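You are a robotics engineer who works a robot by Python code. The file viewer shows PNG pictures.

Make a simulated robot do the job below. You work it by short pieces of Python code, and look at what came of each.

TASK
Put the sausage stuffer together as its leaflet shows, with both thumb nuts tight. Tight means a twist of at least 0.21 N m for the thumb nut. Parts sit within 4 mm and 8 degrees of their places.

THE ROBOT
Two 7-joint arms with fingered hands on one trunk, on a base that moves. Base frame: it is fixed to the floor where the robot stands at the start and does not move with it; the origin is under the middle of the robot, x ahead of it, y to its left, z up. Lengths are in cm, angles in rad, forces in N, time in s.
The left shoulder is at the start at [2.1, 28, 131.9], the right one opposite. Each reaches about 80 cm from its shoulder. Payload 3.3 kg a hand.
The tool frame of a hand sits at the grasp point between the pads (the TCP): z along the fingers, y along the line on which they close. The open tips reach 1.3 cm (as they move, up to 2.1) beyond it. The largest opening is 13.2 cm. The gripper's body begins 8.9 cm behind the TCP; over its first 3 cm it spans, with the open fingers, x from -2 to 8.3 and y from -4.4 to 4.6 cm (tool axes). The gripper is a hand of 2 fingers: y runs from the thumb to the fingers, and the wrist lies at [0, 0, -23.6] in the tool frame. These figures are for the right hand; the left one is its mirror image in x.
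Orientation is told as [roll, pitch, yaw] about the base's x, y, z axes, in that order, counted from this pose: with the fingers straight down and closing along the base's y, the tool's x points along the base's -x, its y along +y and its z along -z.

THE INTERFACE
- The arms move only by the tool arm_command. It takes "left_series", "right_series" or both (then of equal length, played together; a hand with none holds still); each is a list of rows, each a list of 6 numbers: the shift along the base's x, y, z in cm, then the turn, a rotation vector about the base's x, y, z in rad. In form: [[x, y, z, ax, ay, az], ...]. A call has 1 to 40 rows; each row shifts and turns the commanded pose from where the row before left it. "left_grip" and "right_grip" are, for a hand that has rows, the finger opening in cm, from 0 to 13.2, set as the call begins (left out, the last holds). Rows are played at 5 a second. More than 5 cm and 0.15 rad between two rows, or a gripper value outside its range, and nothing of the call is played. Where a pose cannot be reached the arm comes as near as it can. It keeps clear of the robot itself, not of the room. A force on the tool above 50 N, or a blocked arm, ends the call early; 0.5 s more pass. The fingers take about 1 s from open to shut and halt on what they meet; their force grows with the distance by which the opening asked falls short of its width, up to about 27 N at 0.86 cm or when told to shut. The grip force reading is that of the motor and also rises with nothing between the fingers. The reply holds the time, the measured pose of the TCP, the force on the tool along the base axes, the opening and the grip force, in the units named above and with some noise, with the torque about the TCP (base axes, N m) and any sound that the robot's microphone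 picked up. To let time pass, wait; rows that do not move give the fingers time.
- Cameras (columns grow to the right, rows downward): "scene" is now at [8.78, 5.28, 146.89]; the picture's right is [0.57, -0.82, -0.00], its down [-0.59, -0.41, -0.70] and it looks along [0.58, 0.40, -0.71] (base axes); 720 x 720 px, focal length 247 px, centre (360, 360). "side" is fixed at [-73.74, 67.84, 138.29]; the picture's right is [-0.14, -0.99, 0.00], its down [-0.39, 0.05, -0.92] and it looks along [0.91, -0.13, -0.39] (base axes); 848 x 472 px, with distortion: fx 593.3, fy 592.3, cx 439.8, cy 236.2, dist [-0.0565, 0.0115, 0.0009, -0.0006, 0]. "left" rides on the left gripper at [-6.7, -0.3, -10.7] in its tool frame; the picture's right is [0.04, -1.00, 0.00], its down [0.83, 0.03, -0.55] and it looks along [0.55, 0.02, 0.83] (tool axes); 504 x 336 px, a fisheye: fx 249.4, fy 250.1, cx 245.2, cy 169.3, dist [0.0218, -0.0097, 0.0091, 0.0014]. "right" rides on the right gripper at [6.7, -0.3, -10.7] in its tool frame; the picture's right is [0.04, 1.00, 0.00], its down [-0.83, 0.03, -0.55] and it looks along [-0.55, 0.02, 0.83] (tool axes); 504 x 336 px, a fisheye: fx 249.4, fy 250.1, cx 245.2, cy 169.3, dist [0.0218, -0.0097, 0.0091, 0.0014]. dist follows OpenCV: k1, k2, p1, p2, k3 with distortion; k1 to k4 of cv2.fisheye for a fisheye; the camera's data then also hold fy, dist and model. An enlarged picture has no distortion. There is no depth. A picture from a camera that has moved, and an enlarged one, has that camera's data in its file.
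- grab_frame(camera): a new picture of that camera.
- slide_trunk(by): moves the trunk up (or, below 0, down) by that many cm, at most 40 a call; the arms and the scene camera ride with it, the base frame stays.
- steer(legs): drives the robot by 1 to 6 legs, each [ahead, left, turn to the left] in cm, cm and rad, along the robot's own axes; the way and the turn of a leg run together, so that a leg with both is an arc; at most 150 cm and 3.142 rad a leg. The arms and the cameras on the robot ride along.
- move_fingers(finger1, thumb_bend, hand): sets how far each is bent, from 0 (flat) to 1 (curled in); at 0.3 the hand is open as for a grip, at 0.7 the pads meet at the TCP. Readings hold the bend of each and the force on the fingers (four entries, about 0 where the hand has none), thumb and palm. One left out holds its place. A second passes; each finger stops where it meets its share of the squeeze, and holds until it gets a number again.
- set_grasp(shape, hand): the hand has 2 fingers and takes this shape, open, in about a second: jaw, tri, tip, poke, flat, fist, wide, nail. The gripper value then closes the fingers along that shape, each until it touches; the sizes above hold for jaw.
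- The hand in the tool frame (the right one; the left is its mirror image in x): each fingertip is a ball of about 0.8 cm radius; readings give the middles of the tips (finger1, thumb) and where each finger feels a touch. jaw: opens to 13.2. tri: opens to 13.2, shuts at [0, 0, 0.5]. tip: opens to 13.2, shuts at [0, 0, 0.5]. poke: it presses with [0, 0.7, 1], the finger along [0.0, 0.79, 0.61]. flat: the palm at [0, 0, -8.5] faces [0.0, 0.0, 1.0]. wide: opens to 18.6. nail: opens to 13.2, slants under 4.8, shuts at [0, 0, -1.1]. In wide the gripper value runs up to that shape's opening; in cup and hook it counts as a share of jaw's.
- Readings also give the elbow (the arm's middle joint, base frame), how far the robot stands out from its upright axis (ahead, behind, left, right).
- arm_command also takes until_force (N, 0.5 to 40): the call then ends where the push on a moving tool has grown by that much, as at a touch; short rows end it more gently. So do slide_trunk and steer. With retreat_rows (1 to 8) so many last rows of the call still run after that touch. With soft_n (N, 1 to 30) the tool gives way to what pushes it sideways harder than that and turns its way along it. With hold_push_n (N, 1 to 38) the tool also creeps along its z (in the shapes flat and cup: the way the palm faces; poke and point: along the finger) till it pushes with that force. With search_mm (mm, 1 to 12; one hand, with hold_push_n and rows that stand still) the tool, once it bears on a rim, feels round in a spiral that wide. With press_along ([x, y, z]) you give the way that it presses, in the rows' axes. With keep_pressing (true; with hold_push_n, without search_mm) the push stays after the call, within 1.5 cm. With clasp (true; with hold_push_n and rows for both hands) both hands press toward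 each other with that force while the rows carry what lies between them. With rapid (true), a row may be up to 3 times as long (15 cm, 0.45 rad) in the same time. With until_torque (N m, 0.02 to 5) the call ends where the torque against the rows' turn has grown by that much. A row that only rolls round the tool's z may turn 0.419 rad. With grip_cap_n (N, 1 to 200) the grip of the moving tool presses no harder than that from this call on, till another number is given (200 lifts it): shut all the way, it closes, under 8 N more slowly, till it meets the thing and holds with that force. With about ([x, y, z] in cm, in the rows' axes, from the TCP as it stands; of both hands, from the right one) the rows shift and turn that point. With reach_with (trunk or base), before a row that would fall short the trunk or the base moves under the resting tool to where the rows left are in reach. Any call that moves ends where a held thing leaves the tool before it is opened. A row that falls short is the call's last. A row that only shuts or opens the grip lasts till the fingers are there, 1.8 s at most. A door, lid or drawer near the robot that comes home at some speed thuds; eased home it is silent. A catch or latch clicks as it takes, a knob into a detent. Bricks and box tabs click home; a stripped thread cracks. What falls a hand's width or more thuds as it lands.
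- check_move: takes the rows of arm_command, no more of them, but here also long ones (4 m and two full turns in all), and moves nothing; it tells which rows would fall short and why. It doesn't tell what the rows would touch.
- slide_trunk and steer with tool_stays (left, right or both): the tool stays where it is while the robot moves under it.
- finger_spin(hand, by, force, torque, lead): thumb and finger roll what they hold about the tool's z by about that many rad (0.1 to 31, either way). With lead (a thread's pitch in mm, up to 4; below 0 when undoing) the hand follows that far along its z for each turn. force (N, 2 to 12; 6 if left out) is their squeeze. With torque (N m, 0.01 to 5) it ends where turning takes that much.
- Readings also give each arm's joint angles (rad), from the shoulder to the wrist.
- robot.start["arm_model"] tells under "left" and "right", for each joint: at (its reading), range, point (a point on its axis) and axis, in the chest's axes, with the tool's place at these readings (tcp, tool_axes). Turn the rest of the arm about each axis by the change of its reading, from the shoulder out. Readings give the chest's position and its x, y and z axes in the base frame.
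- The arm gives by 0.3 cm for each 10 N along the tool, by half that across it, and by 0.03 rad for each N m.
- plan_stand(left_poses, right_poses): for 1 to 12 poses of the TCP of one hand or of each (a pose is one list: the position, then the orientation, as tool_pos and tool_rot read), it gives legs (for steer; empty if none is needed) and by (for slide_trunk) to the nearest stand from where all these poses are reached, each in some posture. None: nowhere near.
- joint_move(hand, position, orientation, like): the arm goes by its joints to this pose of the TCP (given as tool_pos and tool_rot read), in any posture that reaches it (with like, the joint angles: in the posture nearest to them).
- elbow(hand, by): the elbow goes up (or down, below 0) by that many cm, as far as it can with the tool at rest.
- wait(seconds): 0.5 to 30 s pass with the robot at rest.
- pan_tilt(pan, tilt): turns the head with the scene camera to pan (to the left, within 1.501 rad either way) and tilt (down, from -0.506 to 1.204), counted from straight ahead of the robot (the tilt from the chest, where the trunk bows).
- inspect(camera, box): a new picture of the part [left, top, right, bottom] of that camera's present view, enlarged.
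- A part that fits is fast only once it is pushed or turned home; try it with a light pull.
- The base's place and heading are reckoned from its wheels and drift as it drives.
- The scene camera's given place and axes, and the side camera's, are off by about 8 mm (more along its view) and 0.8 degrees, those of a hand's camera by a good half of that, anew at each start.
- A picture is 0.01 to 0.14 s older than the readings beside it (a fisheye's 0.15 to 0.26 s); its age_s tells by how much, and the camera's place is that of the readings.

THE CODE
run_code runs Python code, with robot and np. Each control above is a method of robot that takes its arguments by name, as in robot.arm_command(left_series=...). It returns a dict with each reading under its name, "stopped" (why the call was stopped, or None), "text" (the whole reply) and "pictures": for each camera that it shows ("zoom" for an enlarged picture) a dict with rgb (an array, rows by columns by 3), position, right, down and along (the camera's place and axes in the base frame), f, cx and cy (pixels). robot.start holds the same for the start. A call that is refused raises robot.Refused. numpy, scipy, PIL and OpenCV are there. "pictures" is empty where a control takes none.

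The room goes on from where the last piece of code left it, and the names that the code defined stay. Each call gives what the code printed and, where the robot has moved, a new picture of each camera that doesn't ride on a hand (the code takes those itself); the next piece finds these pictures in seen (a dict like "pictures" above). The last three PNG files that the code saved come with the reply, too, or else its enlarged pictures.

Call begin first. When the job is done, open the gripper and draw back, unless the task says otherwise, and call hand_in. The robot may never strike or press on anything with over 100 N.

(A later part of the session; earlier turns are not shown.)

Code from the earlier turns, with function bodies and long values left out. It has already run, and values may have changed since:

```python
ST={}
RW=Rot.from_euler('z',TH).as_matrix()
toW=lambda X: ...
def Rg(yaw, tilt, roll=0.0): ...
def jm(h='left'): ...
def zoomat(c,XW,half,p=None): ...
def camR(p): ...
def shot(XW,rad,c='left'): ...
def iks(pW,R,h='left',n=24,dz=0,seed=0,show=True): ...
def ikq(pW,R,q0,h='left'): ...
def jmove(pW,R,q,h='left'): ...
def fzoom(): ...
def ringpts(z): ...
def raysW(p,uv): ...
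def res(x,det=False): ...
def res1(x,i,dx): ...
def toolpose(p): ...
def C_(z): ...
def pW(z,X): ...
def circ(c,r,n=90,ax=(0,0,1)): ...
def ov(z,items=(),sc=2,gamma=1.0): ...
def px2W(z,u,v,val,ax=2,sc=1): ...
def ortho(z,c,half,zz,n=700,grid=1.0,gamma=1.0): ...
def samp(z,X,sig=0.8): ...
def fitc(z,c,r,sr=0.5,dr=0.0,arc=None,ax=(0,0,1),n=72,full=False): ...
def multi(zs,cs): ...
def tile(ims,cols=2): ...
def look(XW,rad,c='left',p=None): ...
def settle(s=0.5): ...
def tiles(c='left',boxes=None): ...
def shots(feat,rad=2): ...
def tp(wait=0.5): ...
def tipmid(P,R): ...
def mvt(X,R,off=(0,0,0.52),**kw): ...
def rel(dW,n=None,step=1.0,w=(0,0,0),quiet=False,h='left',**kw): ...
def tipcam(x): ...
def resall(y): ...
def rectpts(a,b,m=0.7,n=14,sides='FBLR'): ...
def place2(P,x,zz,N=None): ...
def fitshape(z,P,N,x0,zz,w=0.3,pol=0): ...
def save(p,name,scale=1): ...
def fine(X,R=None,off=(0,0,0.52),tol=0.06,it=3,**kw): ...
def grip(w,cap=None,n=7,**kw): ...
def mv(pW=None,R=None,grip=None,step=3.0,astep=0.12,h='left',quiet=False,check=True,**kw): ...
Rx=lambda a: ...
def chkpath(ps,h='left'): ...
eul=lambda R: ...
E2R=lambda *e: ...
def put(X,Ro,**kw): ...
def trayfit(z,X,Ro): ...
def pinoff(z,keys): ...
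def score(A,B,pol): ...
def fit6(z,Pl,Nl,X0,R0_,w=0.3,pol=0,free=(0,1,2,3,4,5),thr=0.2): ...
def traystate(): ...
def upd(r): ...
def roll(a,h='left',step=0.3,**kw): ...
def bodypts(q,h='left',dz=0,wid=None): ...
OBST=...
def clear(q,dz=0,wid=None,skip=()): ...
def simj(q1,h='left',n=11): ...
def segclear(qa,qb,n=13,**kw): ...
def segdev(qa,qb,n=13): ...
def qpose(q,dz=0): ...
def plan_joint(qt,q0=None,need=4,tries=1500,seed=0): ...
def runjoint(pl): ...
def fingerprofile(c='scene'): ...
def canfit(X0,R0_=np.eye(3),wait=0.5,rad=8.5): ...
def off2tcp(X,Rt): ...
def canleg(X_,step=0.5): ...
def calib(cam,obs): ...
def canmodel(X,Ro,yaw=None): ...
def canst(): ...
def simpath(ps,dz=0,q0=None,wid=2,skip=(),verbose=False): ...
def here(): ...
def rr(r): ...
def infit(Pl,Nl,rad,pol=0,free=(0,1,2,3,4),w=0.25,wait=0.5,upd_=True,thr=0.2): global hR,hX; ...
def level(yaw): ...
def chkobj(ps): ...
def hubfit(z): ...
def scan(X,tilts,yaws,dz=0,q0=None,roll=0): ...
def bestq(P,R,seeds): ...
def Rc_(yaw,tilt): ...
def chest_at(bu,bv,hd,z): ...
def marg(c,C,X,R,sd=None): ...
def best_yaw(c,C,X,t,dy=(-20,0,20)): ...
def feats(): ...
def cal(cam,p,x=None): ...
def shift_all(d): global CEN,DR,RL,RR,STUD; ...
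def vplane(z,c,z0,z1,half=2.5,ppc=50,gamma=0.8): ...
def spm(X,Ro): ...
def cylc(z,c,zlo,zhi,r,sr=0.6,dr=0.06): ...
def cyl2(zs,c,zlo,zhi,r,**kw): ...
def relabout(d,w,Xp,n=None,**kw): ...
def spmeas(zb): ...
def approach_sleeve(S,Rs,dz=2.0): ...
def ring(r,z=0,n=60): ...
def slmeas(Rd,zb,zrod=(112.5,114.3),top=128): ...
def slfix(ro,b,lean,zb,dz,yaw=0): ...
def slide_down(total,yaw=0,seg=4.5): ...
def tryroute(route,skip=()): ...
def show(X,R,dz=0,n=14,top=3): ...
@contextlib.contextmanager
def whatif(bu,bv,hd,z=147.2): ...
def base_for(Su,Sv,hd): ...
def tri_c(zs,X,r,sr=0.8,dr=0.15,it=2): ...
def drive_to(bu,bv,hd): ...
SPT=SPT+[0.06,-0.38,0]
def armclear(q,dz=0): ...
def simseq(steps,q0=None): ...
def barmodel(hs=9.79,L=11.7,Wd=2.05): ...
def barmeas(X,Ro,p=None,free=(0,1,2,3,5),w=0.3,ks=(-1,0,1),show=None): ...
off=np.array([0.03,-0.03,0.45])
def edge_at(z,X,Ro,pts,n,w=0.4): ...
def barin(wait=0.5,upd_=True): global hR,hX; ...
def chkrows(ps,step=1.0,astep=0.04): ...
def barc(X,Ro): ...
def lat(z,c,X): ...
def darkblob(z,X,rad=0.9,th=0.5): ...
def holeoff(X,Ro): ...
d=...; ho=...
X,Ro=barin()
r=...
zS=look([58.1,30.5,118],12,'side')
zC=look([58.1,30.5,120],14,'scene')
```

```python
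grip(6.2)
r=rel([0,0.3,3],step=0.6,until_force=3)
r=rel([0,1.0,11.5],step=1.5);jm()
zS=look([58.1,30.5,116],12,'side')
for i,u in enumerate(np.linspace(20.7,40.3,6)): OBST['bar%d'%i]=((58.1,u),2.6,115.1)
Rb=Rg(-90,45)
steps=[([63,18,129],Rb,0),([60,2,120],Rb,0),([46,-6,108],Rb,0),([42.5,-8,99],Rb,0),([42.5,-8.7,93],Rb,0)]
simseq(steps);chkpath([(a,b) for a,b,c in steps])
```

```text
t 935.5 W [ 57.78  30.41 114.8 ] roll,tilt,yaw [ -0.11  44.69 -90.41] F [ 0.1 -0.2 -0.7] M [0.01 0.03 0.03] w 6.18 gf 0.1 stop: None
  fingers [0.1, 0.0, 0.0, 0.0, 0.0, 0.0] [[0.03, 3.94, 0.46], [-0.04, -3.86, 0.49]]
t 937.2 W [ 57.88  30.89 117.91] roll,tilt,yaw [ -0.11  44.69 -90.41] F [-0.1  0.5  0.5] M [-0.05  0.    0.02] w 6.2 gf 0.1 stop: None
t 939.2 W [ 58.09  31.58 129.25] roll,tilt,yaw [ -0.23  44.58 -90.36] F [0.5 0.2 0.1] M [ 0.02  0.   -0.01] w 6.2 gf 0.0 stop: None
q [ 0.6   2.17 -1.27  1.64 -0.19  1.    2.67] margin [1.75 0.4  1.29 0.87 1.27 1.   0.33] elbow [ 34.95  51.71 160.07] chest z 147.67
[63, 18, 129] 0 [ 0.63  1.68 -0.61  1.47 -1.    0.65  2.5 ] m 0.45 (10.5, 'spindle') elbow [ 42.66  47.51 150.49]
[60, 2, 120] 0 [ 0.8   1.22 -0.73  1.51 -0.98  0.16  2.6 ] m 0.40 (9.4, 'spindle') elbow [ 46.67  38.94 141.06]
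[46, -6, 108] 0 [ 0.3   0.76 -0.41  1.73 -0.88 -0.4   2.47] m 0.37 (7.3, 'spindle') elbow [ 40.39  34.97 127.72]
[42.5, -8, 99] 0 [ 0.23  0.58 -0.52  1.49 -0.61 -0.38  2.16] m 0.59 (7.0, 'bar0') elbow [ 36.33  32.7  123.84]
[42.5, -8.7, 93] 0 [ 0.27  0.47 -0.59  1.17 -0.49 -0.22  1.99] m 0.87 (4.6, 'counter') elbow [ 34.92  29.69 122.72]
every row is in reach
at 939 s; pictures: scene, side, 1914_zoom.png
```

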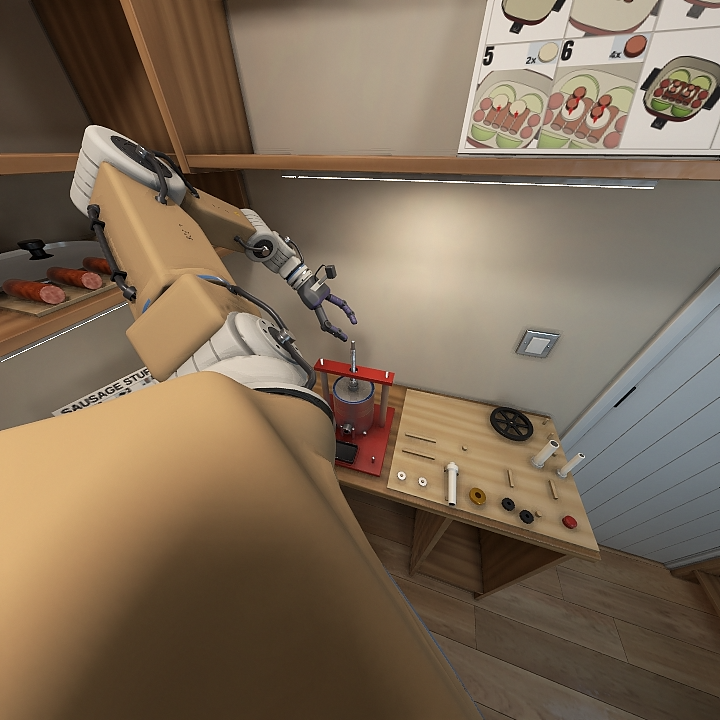

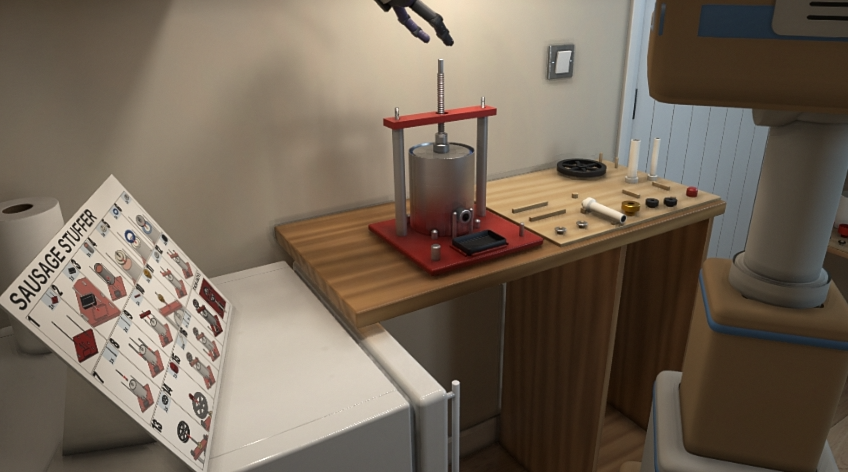

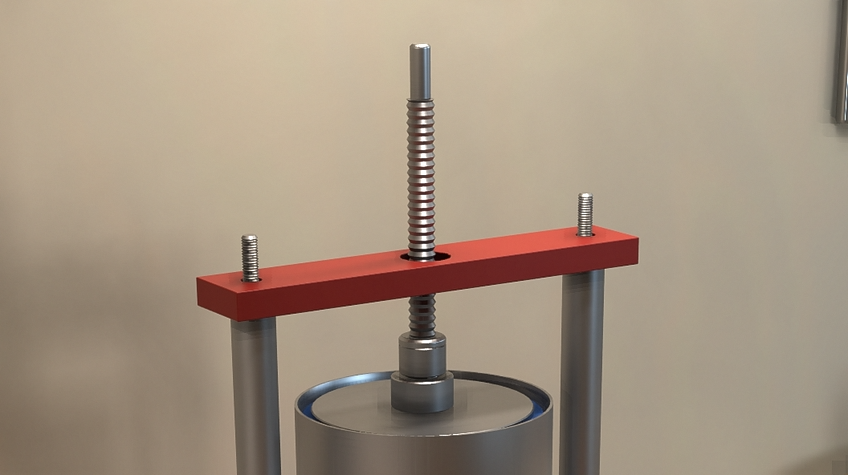

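```python
settle(0.5)
z1=look([58.1,30.5,115.1],3);zC=look([58.1,30.5,115.1],4,'scene');zS=look([58.1,30.5,115.1],3,'side')
hc=fitc(z1,[58.05,30.4,115.1],1.25,sr=0.4,dr=0.03);print(hc)
sp=cyl2([zS,zC],[58.1,30.5],116,117.5,0.66,dr=0.04)
print([fitc(z,[58.05,30.4,115.1],1.25,sr=0.5,dr=0.03) for z in (zC,zS)])
save(tile([ov(z1,[circ(hc[0],1.25)],sc=1.4),vplane(zS,[58.1,30.5],111,119,ppc=88,half=2),vplane(zC,[58.1,30.5],111,119,ppc=88,half=2)],3),'a.png')
upd(robot.elbow(hand='left',by=-8));jm()
for X,R,d in steps[:3]: mv(X,R,step=2.0);jm();print(armclear(ST['left_joint angles']))
```

```text
(array([ 57.91,  30.23, 115.1 ]), 1.279, 45)
   z 116.0 offs [-0.08  0.11] r [0.63 0.68] -> [58.32 30.45]
[(array([ 57.71,  30.18, 115.1 ]), 1.253, 59), (array([ 58.28,  30.28, 115.1 ]), 1.253, 34)]
q [ 1.17  2.01 -1.23  1.52 -1.11  0.86  2.21] margin [1.8  0.55 1.33 0.99 0.36 1.15 0.79] elbow [ 35.44  53.84 152.49] chest z 147.62
t 943.3 W [ 62.68  17.95 129.29] roll,tilt,yaw [ -0.4   44.81 -89.73] F [-0.4 -0.   0.1] M [-0.04 -0.02  0.  ] w 6.2 gf 0.1 stop: None
q [ 1.18  1.65 -1.02  1.48 -1.16  0.58  2.45] margin [1.78 0.92 1.54 1.04 0.31 1.43 0.55] elbow [ 42.94  47.64 149.08] chest z 147.71
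(11.3, 'spindle')
t 946.4 W [ 60.12   2.23 119.64] roll,tilt,yaw [  0.06  44.98 -90.3 ] F [ 1.  -0.9  0.2] M [ 0.01 -0.    0.01] w 6.2 gf 0.0 stop: None
q [ 1.11  1.31 -1.22  1.57 -0.77  0.24  2.72] margin [1.85 1.25 1.35 0.94 0.7  1.77 0.28] elbow [ 47.09  39.99 143.89] chest z 147.59
(10.1, 'spindle')
t 949.2 W [ 45.81  -6.12 108.27] roll,tilt,yaw [  0.11  44.86 -89.61] F [0.  0.3 0. ] M [-0.01  0.01  0.02] w 6.2 gf 0.1 stop: None
q [ 0.8   1.04 -1.29  1.81 -0.43 -0.28  2.78] margin [1.95 1.44 1.28 0.7  1.04 1.72 0.22] elbow [ 46.55  34.85 136.17] chest z 147.59
(9.0, 'spindle')
at 949 s; pictures: scene, side, a.png
```

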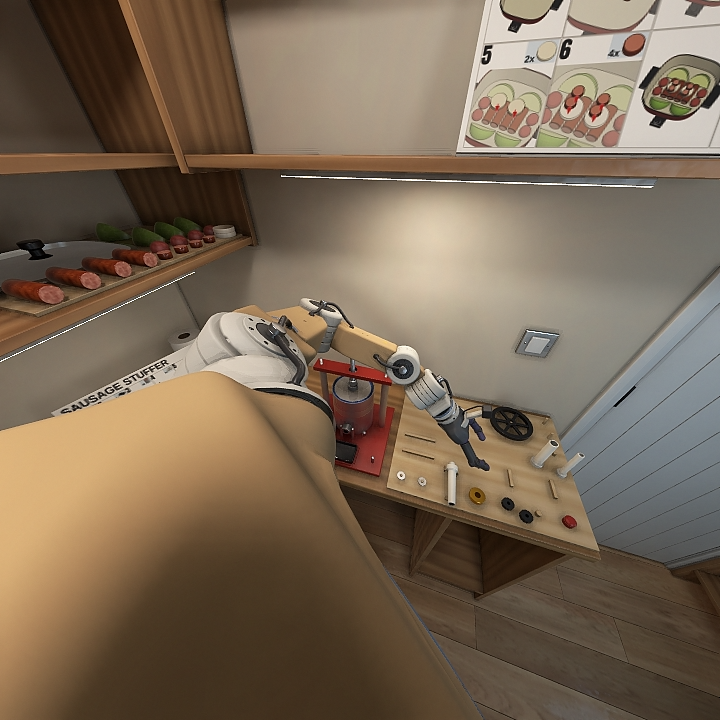

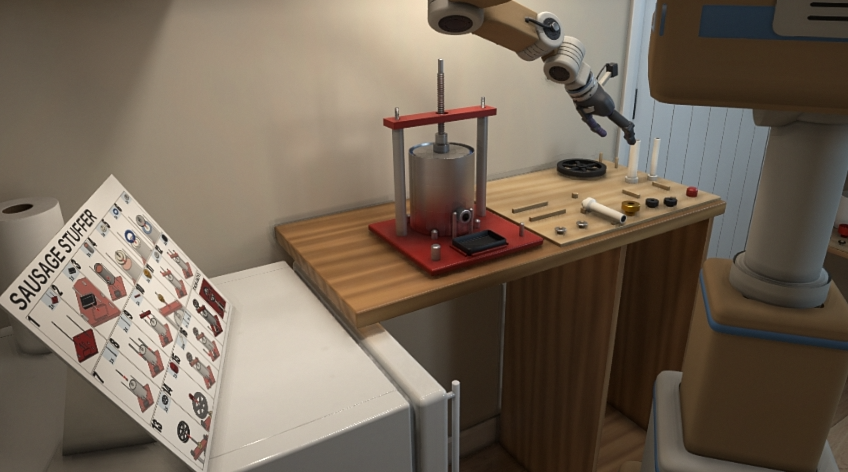

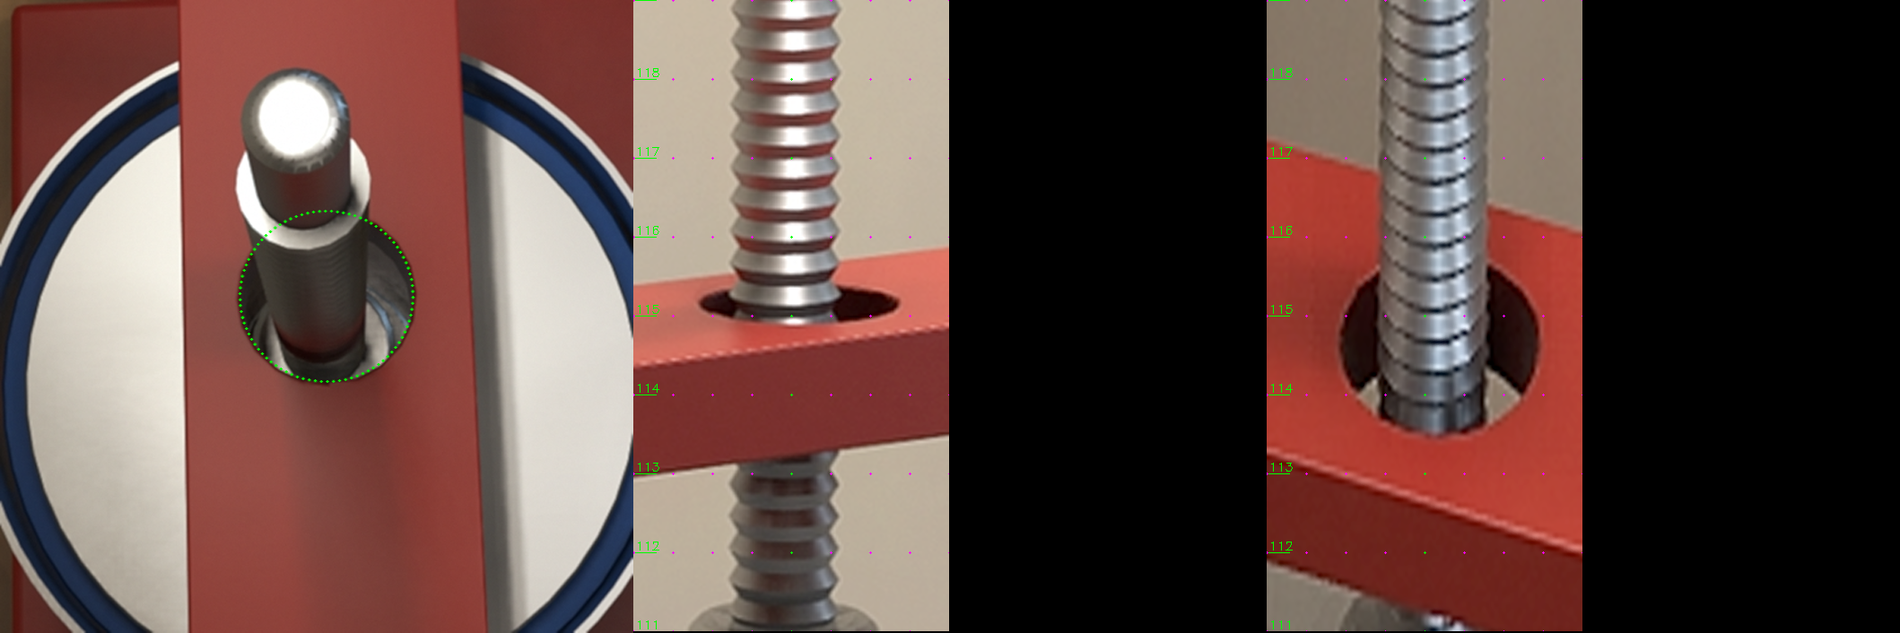

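```python
BUx=np.array([42.4,-9.05,93.25])
mvt(BUx+[0,0.5,5.5],Rb,off=off,step=1.5,grip=5.8);jm();print(armclear(ST['left_joint angles']))
P,R=tp(0.6);zb1=look(BUx,3);c1=fitc(zb1,BUx,0.76,sr=0.7,dr=0.03);print(c1,fitc(zb1,c1[0],1.93,sr=0.1,dr=0.08))
BUx=c1[0]
mvt(BUx+[0,0,1.3],Rb,off=off,step=0.8);jm();print(armclear(ST['left_joint angles']))
P,R=tp(0.6);zb2=look(BUx,3);c2=fitc(zb2,BUx,0.76,sr=0.4,dr=0.04);c2o=fitc(zb2,c2[0],1.93,sr=0.1,dr=0.08);print(c2,c2o)
for zz in (93.1,93.25,93.4):
    print(zz,[fitc(z,px2W(z,*pW(z,c[0])[0],zz),0.76,sr=0.1,dr=0.05)[1] for z,c in ((zb1,c1),(zb2,c2))])
zs=look(BUx-[0,0,1.3],3,'side')
save(tile([ov(zb2,[circ(c2[0],0.76),circ(c2[0],1.93)],sc=1.5),vplane(zs,BUx,89.5,94.5,half=3,ppc=150)],2),'a.png')
```

```text
t 951.0 W [42.71 -8.15 99.06] roll,tilt,yaw [ -0.06  45.15 -90.24] F [ 0.4  0.1 -0.1] M [ 0.02 -0.03 -0.02] w 5.81 gf 0.1 stop: None
q [ 0.66  0.82 -1.37  1.54 -0.21 -0.25  2.6 ] margin [1.81 1.22 1.2  0.97 1.26 1.76 0.4 ] elbow [ 43.79  31.37 130.52] chest z 147.55
(7.8, 'spindle')
(array([42.19, -8.99, 93.25]), 0.769, 72) (array([42.18, -9.01, 93.25]), 1.944, 57)
t 953.9 W [42.42 -8.59 94.86] roll,tilt,yaw [  0.    45.09 -90.3 ] F [0.7 0.5 0.6] M [ 0.   -0.02  0.  ] w 5.81 gf 0.1 stop: None
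q [ 0.62  0.71 -1.41  1.35 -0.13 -0.16  2.54] margin [1.77 1.11 1.16 1.16 1.34 1.85 0.46] elbow [ 42.2   29.27 128.45] chest z 147.75
(6.8, 'counter')
(array([42.02, -9.01, 93.25]), 0.773, 72) (array([42.02, -9.03, 93.25]), 1.952, 57)
93.1 [0.775, 0.781]
93.25 [0.769, 0.773]
93.4 [0.762, 0.764]
at 954 s; pictures: scene, side, a.png
```

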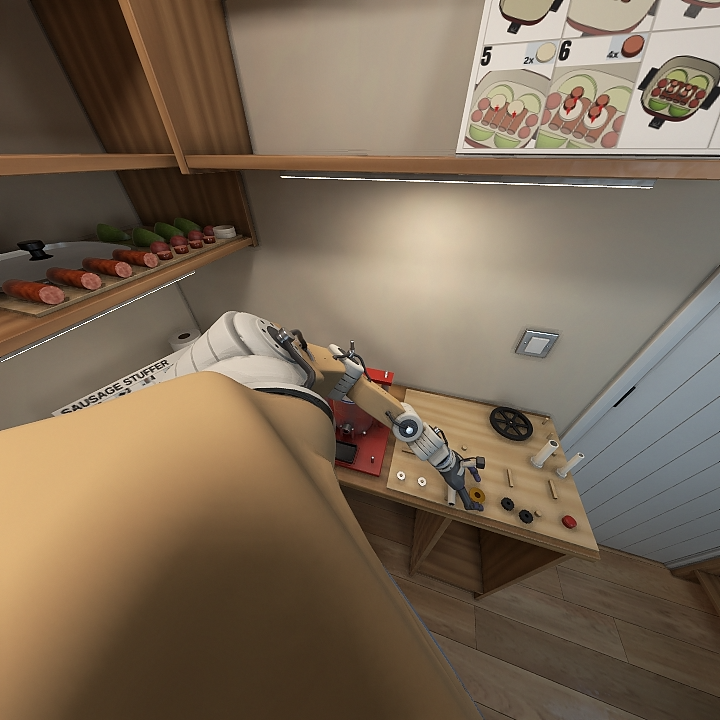

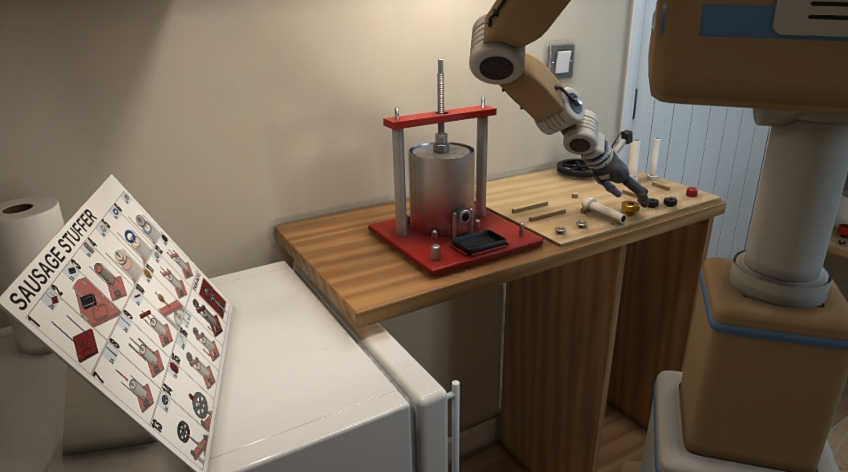

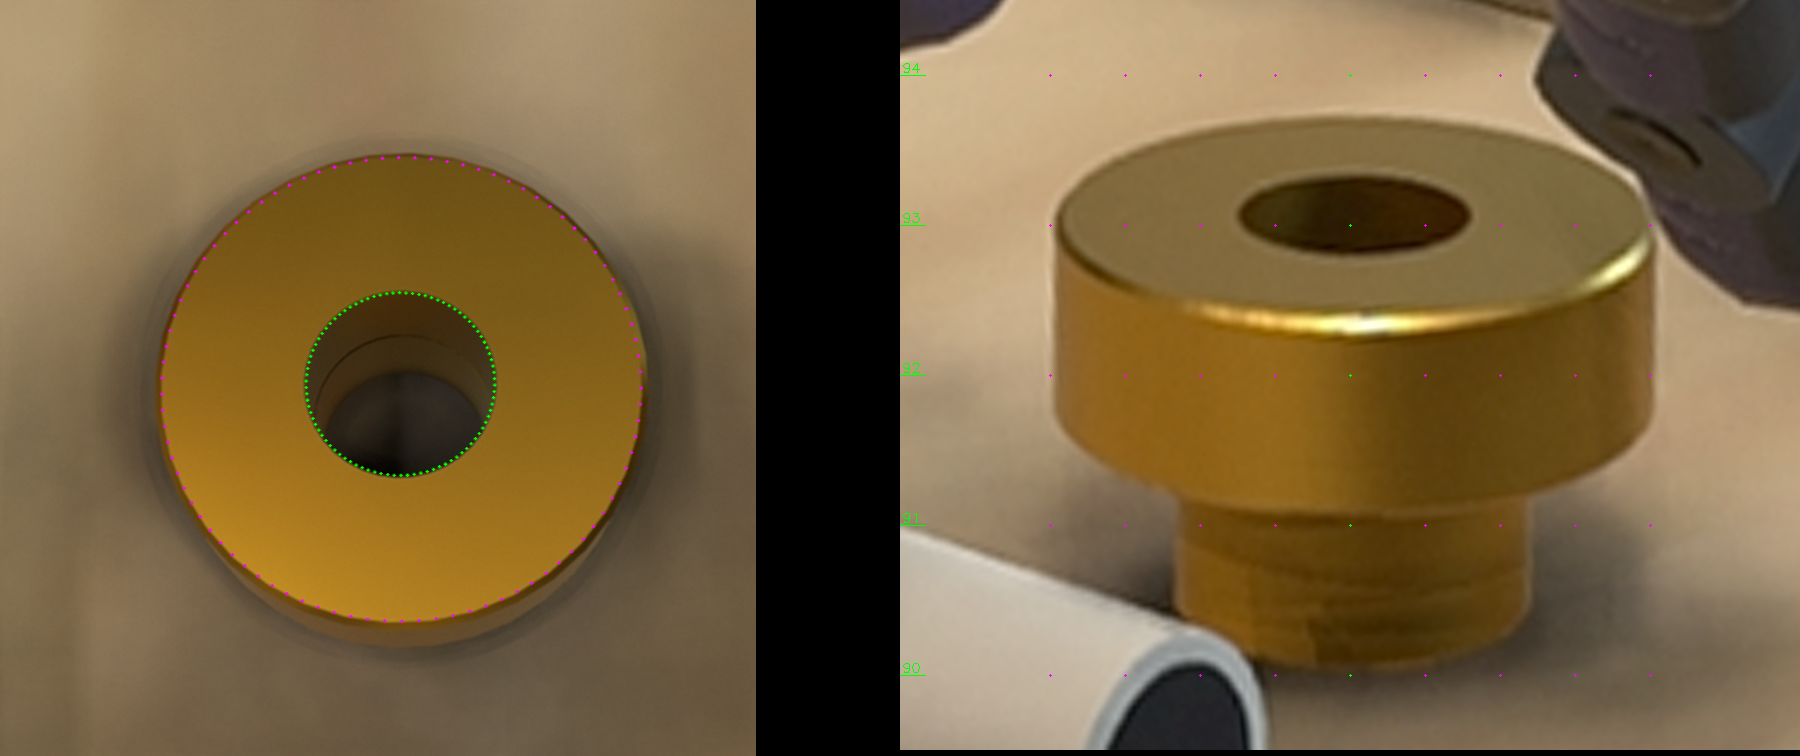

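```python
def centre_on(X,r,dz,sr=0.3,it=3,tol=0.08,off=off,rad=3,dr=0.02):
    for i in range(it+1):
        P,R=tp(0.5);z=look(X,rad);c=fitc(z,X,r,sr=sr,dr=dr);X=c[0]
        d=X-[0,0,dz]-(P+R@off);print('  ',c,'d',d)
        if np.abs(d).max()<tol or i==it: break
        r_=rel(d,step=0.4,until_force=2.5,quiet=True)
        if r_['stopped']: P,R=tp(0.5);break
    return X,z,P,R
BUx,z,P,R=centre_on(c2[0],0.772,0.52)
grip(4.8,n=4);grip(0,cap=14,n=8);print(ST.get('left_touch'))
P,R=tp(0.5);hX=R.T@(BUx-P);hR=R.T@np.eye(3)
p1,n1=ring(0.772);p2,n2=ring(1.955);UP=np.r_[p1,p2];UN=np.r_[n1,n2]
z0,X,Ro=infit(UP,UN,3,free=(0,1),w=0.2,thr=0.1);print([Ro.T@(P+R@np.array(t)-X) for t in ST['left_touch']])
rel([0,0,1.0],step=0.25);settle(0.8);print(toW(ST['left_mean force']))
z1,X,Ro=infit(UP,UN,3,free=(0,1),w=0.2,thr=0.1)
save(ov(z1,[circ(X,0.772),circ(X,1.955)],sc=1.5),'a.png')
```

```text
(array([42.03, -9.01, 93.25]), 0.772, 72) d [-0.17 -0.13 -1.73]
   (array([42.16, -8.98, 93.25]), 0.766, 72) d [-0.01 -0.07  0.18]
   (array([42.13, -9.03, 93.25]), 0.772, 72) d [ 0.01  0.04 -0.08]
   (array([42.13, -9.04, 93.25]), 0.773, 72) d [-0.01  0.04 -0.04]
t 960.3 W [42.17 -8.76 93.16] roll,tilt,yaw [  0.06  45.15 -90.3 ] F [-0.2 -0.6  0.6] M [-0.01  0.02 -0.01] w 4.73 gf 0.1 stop: None
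  fingers [0.0, 0.1, 0.0, 0.0, 0.0, 0.1] [[0.0, 3.19, 0.52], [-0.08, -3.3, 0.45]]
t 962.6 W [42.24 -8.94 93.08] roll,tilt,yaw [ -0.06  45.03 -90.36] F [-1.1 -0.9  0.9] M [-0.01  0.01  0.04] w 3.41 gf 14.2 stop: None
  fingers [13.0, 0.0, 0.0, 0.1, 13.1, 0.0] [[0.02, 2.4, 0.48], [-0.01, -2.5, 0.45]]
[[0.0, 1.9, 0.4], [-0.03, -1.94, 0.42]]
963.7 obj [42.28 -9.01 93.25] [0. 0. 0.] 109 / 120 in hand [-0.23  0.01  0.01] F [ 0.2  0.5 -0.8] [[-0.01, 1.92, 0.37], [0.05, -2.04, 0.48]]
[array([ 1.9 , -0.11, -0.41]), array([-2.06, -0.12, -0.53])]
t 964.7 W [42.21 -8.91 94.17] roll,tilt,yaw [ -0.06  45.03 -90.36] F [-0.7  0.1 -1.3] M [-0.01  0.    0.03] w 3.41 gf 14.2 stop: None
[-0.22  0.25 -1.54]
966.0 obj [42.26 -8.92 94.32] [ 0.09 -0.06 -0.03] 86 / 120 in hand [-0.22  0.01  0.  ] F [-0.3  0.7 -1.2] [[0.03, 1.87, 0.46], [0.01, -2.08, 0.48]]
at 966 s; pictures: scene, side, a.png
```

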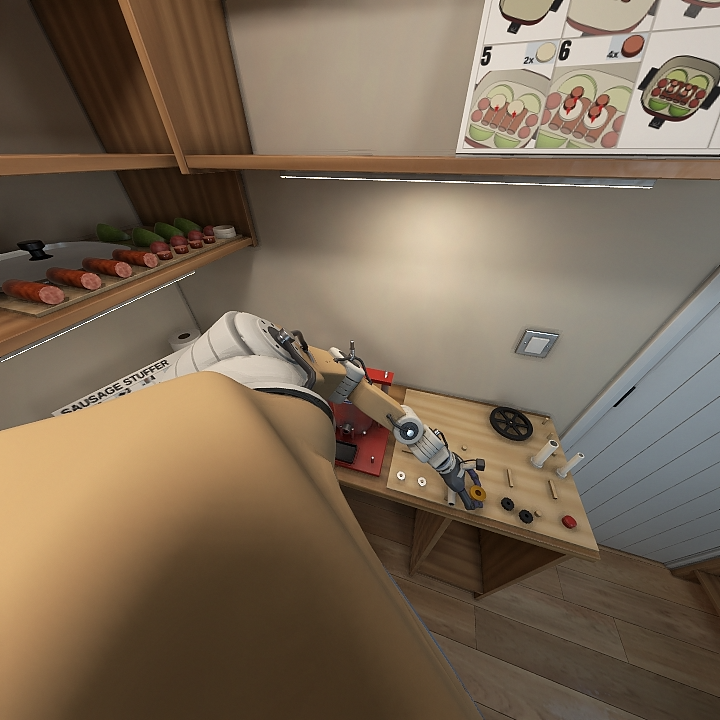

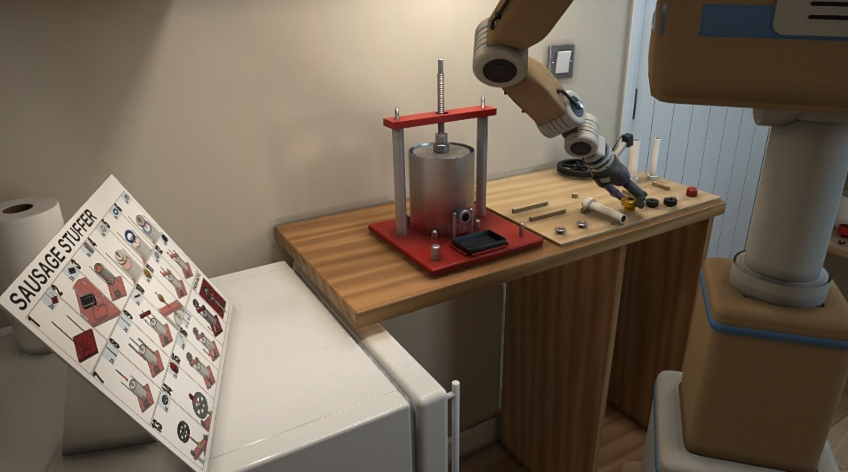

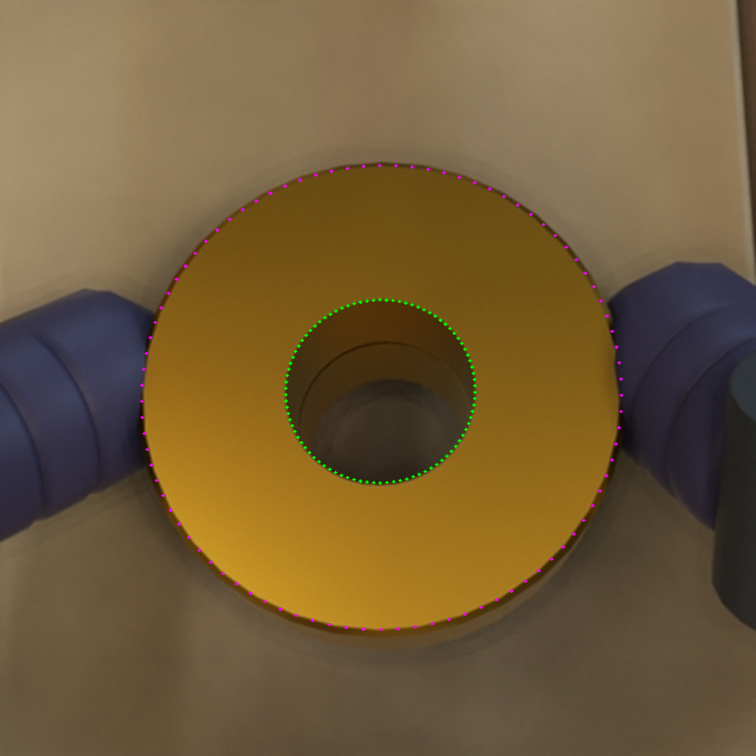

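```python
Ro=level(-90)
put([42.5,-8.5,99],Ro,step=0.8,astep=0.04)
put([46,-6,108.5],Ro,step=1.1,astep=0.04);jm();print(armclear(ST['left_joint angles']))
put([60,2,120.5],Ro,step=1.1,astep=0.04);jm();print(armclear(ST['left_joint angles']))
if ST['left_joint angles'][0]<1.05: upd(robot.elbow(hand='left',by=3));jm()
Rt=Ro@hR.T
ok=chkrows([(np.array(X)-Rt@hX,RW@Rt) for X in [[63,18,129.5],[SPT[0],SPT[1],129],[SPT[0],SPT[1],116.5]]],step=1.2)
if ok:
    put([63,18,129.5],Ro,step=1.1,astep=0.04);jm()
    put([SPT[0],SPT[1],129.0],Ro,step=1.0,astep=0.04);jm()
    z1,X,Ro=infit(UP,UN,3,free=(0,1),w=0.3,thr=0.1)
    zS=look(X-[0,0,3],3,'side');zC=look(X-[0,0,3],4,'scene')
    save(tile([ov(z1,[circ(X,0.772),circ(SPT,0.5)],sc=1.4),vplane(zS,SPT,122,130.5,ppc=83,half=3.2),vplane(zC,SPT,122,130.5,ppc=83,half=3.2)],3),'a.png')
```

```text
t 967.7 W [42.41 -8.26 98.89] roll,tilt,yaw [ -0.06  44.92 -89.67] F [-0.1  0.7 -0.9] M [ 0.01 -0.01 -0.01] w 3.41 gf 14.3 stop: None
t 970.2 W [ 46.12  -5.84 108.35] roll,tilt,yaw [ -0.    45.32 -89.73] F [-0.4  0.1 -1.7] M [-0.    0.02 -0.01] w 3.41 gf 13.7 stop: None
q [ 0.81  1.05 -1.31  1.82 -0.4  -0.27  2.77] margin [1.96 1.45 1.25 0.7  1.07 1.74 0.23] elbow [ 46.81  35.25 136.66] chest z 147.53
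(8.9, 'spindle')
t 975.0 W [ 59.71   2.12 120.36] roll,tilt,yaw [  0.11  45.32 -89.73] F [-0.4 -0.2 -0.7] M [ 0.02  0.   -0.03] w 3.41 gf 14.1 stop: None
q [ 1.06  1.32 -1.14  1.6  -0.79  0.22  2.73] margin [1.91 1.25 1.43 0.92 0.68 1.79 0.27] elbow [ 46.77  40.12 144.04] chest z 147.77
(10.6, 'spindle')
39 rows: every row is in reach
t 978.9 W [ 63.09  18.29 129.32] roll,tilt,yaw [ -0.23  45.15 -90.01] F [ 0.3  0.4 -0.6] M [-0.03 -0.01  0.01] w 3.4 gf 14.1 stop: None
q [ 1.14  1.64 -0.99  1.44 -1.17  0.59  2.43] margin [1.83 0.92 1.58 1.07 0.3  1.41 0.58] elbow [ 42.95  47.65 149.26] chest z 147.74
t 982.1 W [ 58.41  30.49 128.84] roll,tilt,yaw [ -0.23  45.15 -90.01] F [-0.9  0.4 -1.5] M [0.   0.03 0.  ] w 3.4 gf 13.9 stop: None
q [ 1.22  1.98 -1.26  1.54 -1.11  0.82  2.24] margin [1.75 0.58 1.31 0.98 0.36 1.19 0.77] elbow [ 36.24  53.7  151.73] chest z 147.77
982.6 obj [ 58.32  30.46 129.03] [ 0.19  0.13 -0.01] 90 / 120 in hand [-0.2   0.02 -0.02] F [-0.  -0.3 -1.7] [[0.02, 1.93, 0.5], [-0.03, -1.9, 0.5]]
at 983 s; pictures: scene, side, a.png
```

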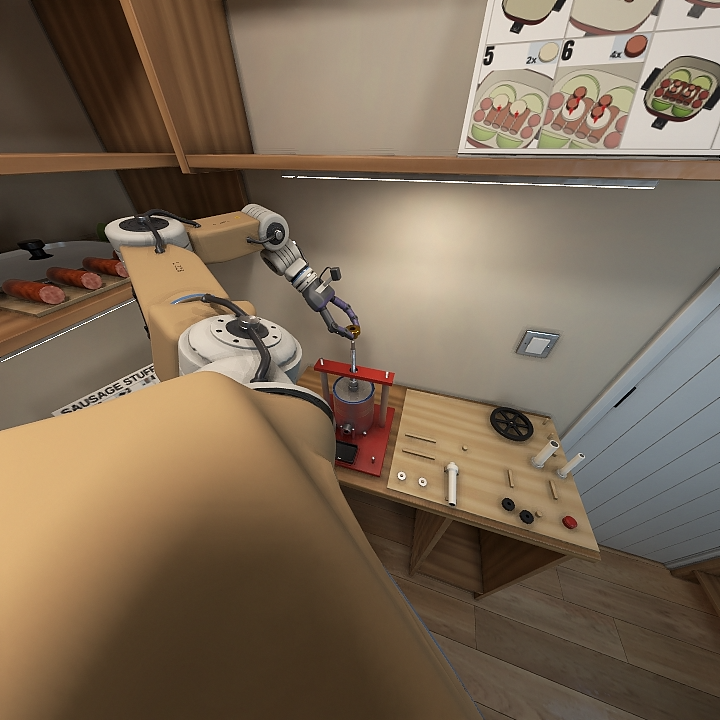

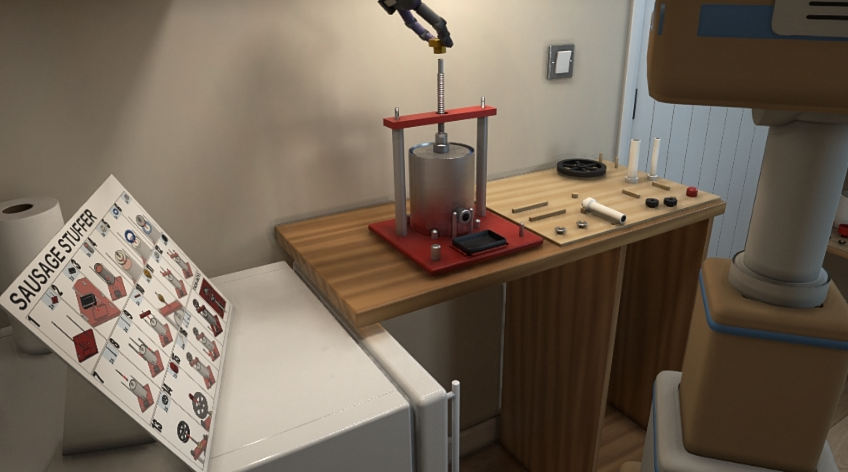

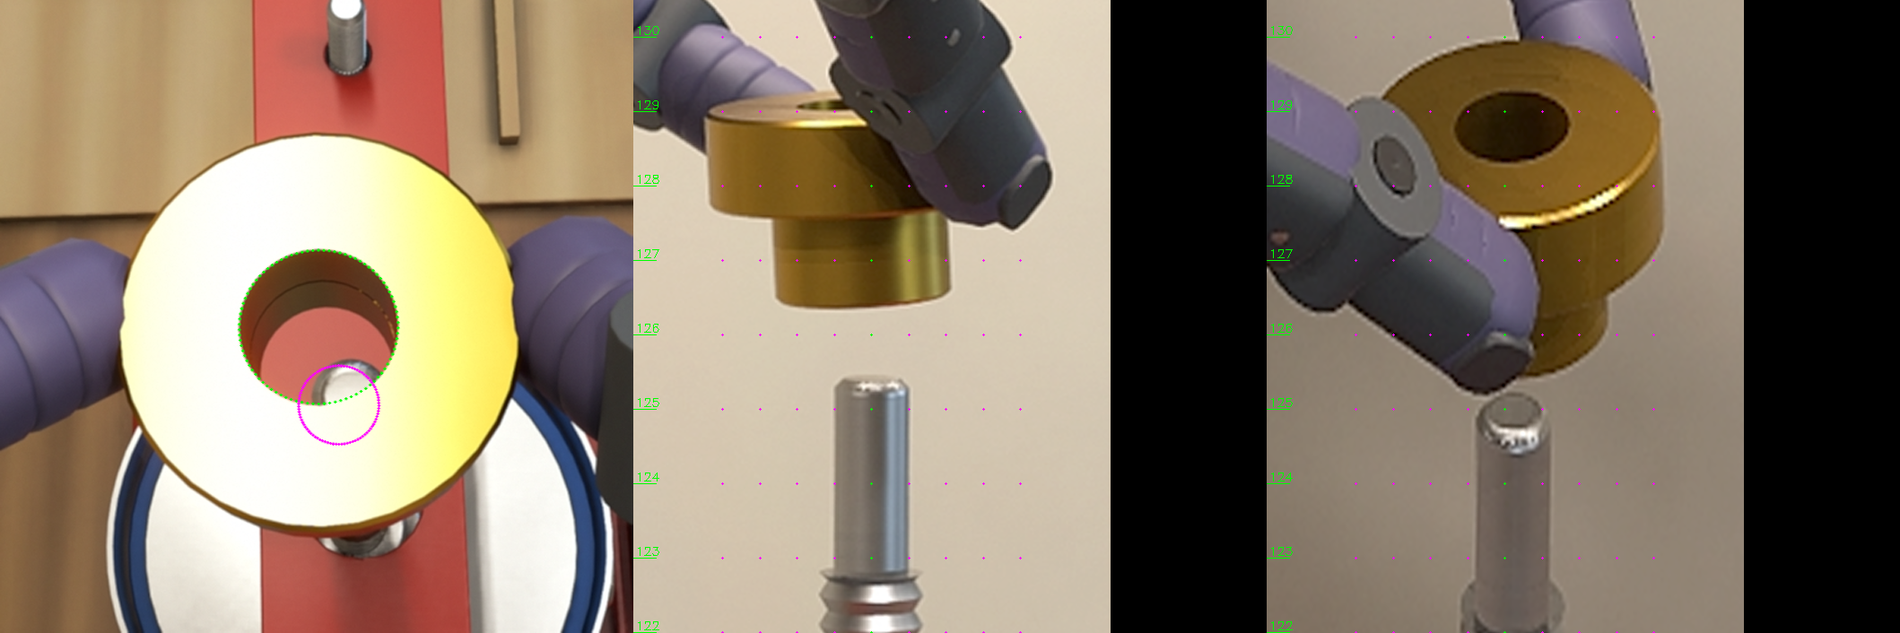

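```python
hR=hR@ (Ro.T@E2R(-3.1,0,0)@Ro)
relabout([-0.23,-0.09,-0.5],np.radians([3.1,0,0]),X,n=5,until_force=2.5)
def bushlook(zlo=None):
    z1,X,Ro=infit(UP,UN,3,free=(0,1),w=0.3,thr=0.1)
    zS=look(X-[0,0,3],3,'side');zC=look(X-[0,0,3],4,'scene')
    b0=cylc(zS,SPT,X[2]-2.45,X[2]-2.2,1.2,sr=0.4,dr=0.02);b1=cylc(zS,SPT,X[2]-1.8,X[2]-1.6,1.2,sr=0.4,dr=0.02)
    s0=cylc(zS,SPT,123.3,124,0.5,sr=0.3,dr=0.02) if X[2]>127 else cylc(zS,SPT,X[2]-4.5,X[2]-3.1,0.66,sr=0.3,dr=0.04)
    print('side: boss low %.2f high %.2f spindle %.2f'%(b0[0],b1[0],s0[0]))
    save(tile([ov(z1,[circ(X,0.772),circ(X-Ro[:,2]*2.65,0.772)],sc=1.4),vplane(zS,SPT,X[2]-7,X[2]+1.5,ppc=83,half=3.2),vplane(zC,SPT,X[2]-7,X[2]+1.5,ppc=83,half=3.2)],3),'a.png')
    return X,Ro
X,Ro=bushlook()
```

```text
t 984.0 W [ 58.08  30.51 128.39] roll,tilt,yaw [ -0.23  42.   -90.01] F [-1.2  0.2 -1.9] M [-0.02  0.01 -0.04] w 3.4 gf 14.0 stop: None
984.5 obj [ 57.91  30.41 128.52] [ 0.16  0.1  -0.07] 79 / 120 in hand [-0.19  0.01 -0.02] F [ 0.3  0.6 -0.9] [[-0.03, 1.9, 0.45], [0.09, -2.0, 0.49]]
side: boss low 0.02 high 0.01 spindle -0.01
at 985 s; pictures: scene, side, a.png
```

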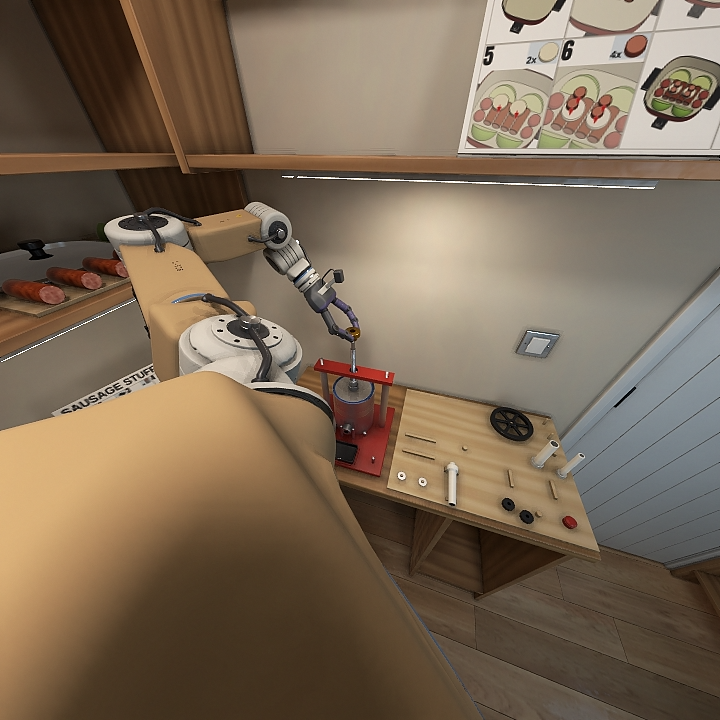

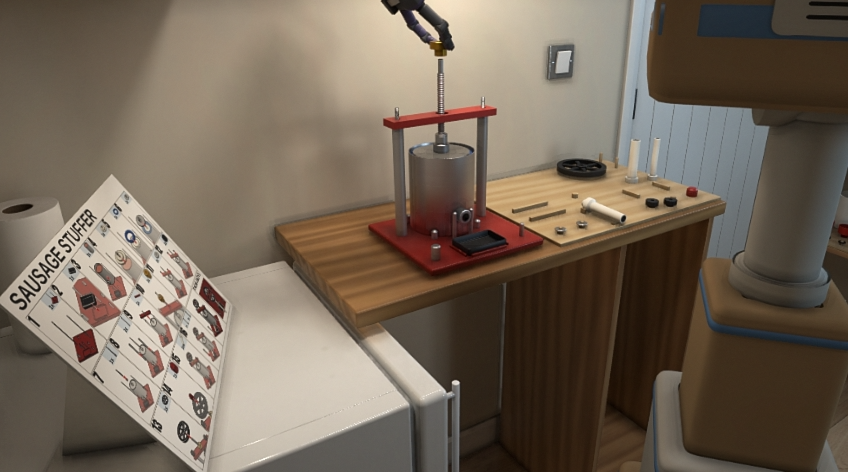

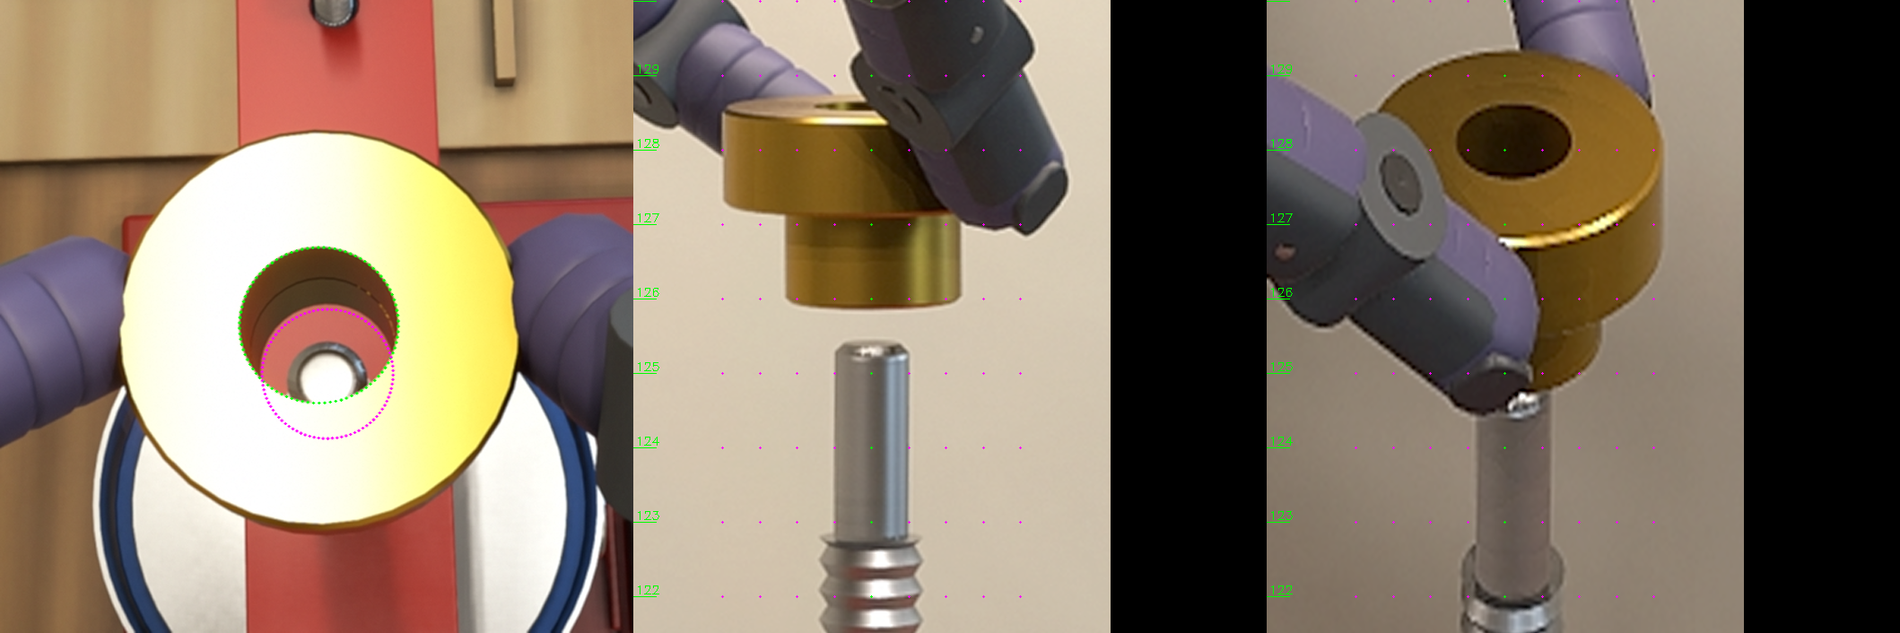

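```python
r=rel([0,0.02,-2.85],step=0.25,until_force=2.5);rr(r)
z1,X,Ro=infit(UP,UN,3,free=(0,1),w=0.3,thr=0.1)
t=fitc(z1,np.r_[X[:2],125.45],0.31,sr=0.3,dr=0.04);print(t,'tip-bush',t[0]-X)
X,Ro=bushlook()
```

```text
t 987.2 W [ 57.89  30.49 125.53] roll,tilt,yaw [ -0.29  42.   -90.01] F [ 0.2 -0.1 -1.7] M [ 0.02  0.01 -0.01] w 3.4 gf 14.6 stop: None
987.7 obj [ 57.91  30.31 125.74] [-0.04  0.01 -0.02] 77 / 120 in hand [-0.19  0.01 -0.02] F [ 0.3 -0.3 -1.6] [[0.01, 1.89, 0.5], [0.05, -1.97, 0.43]]
(array([ 57.97,  30.32, 125.45]), 0.383, 42) tip-bush [ 0.06  0.01 -0.29]
988.2 obj [ 57.92  30.32 125.74] [-0.04  0.   -0.02] 82 / 120 in hand [-0.19  0.02 -0.02] F [-0.1  0.5 -0.8] [[-0.01, 1.84, 0.53], [0.04, -2.02, 0.51]]
side: boss low 0.04 high 0.03 spindle -0.01
at 988 s; pictures: scene, side, a.png
```

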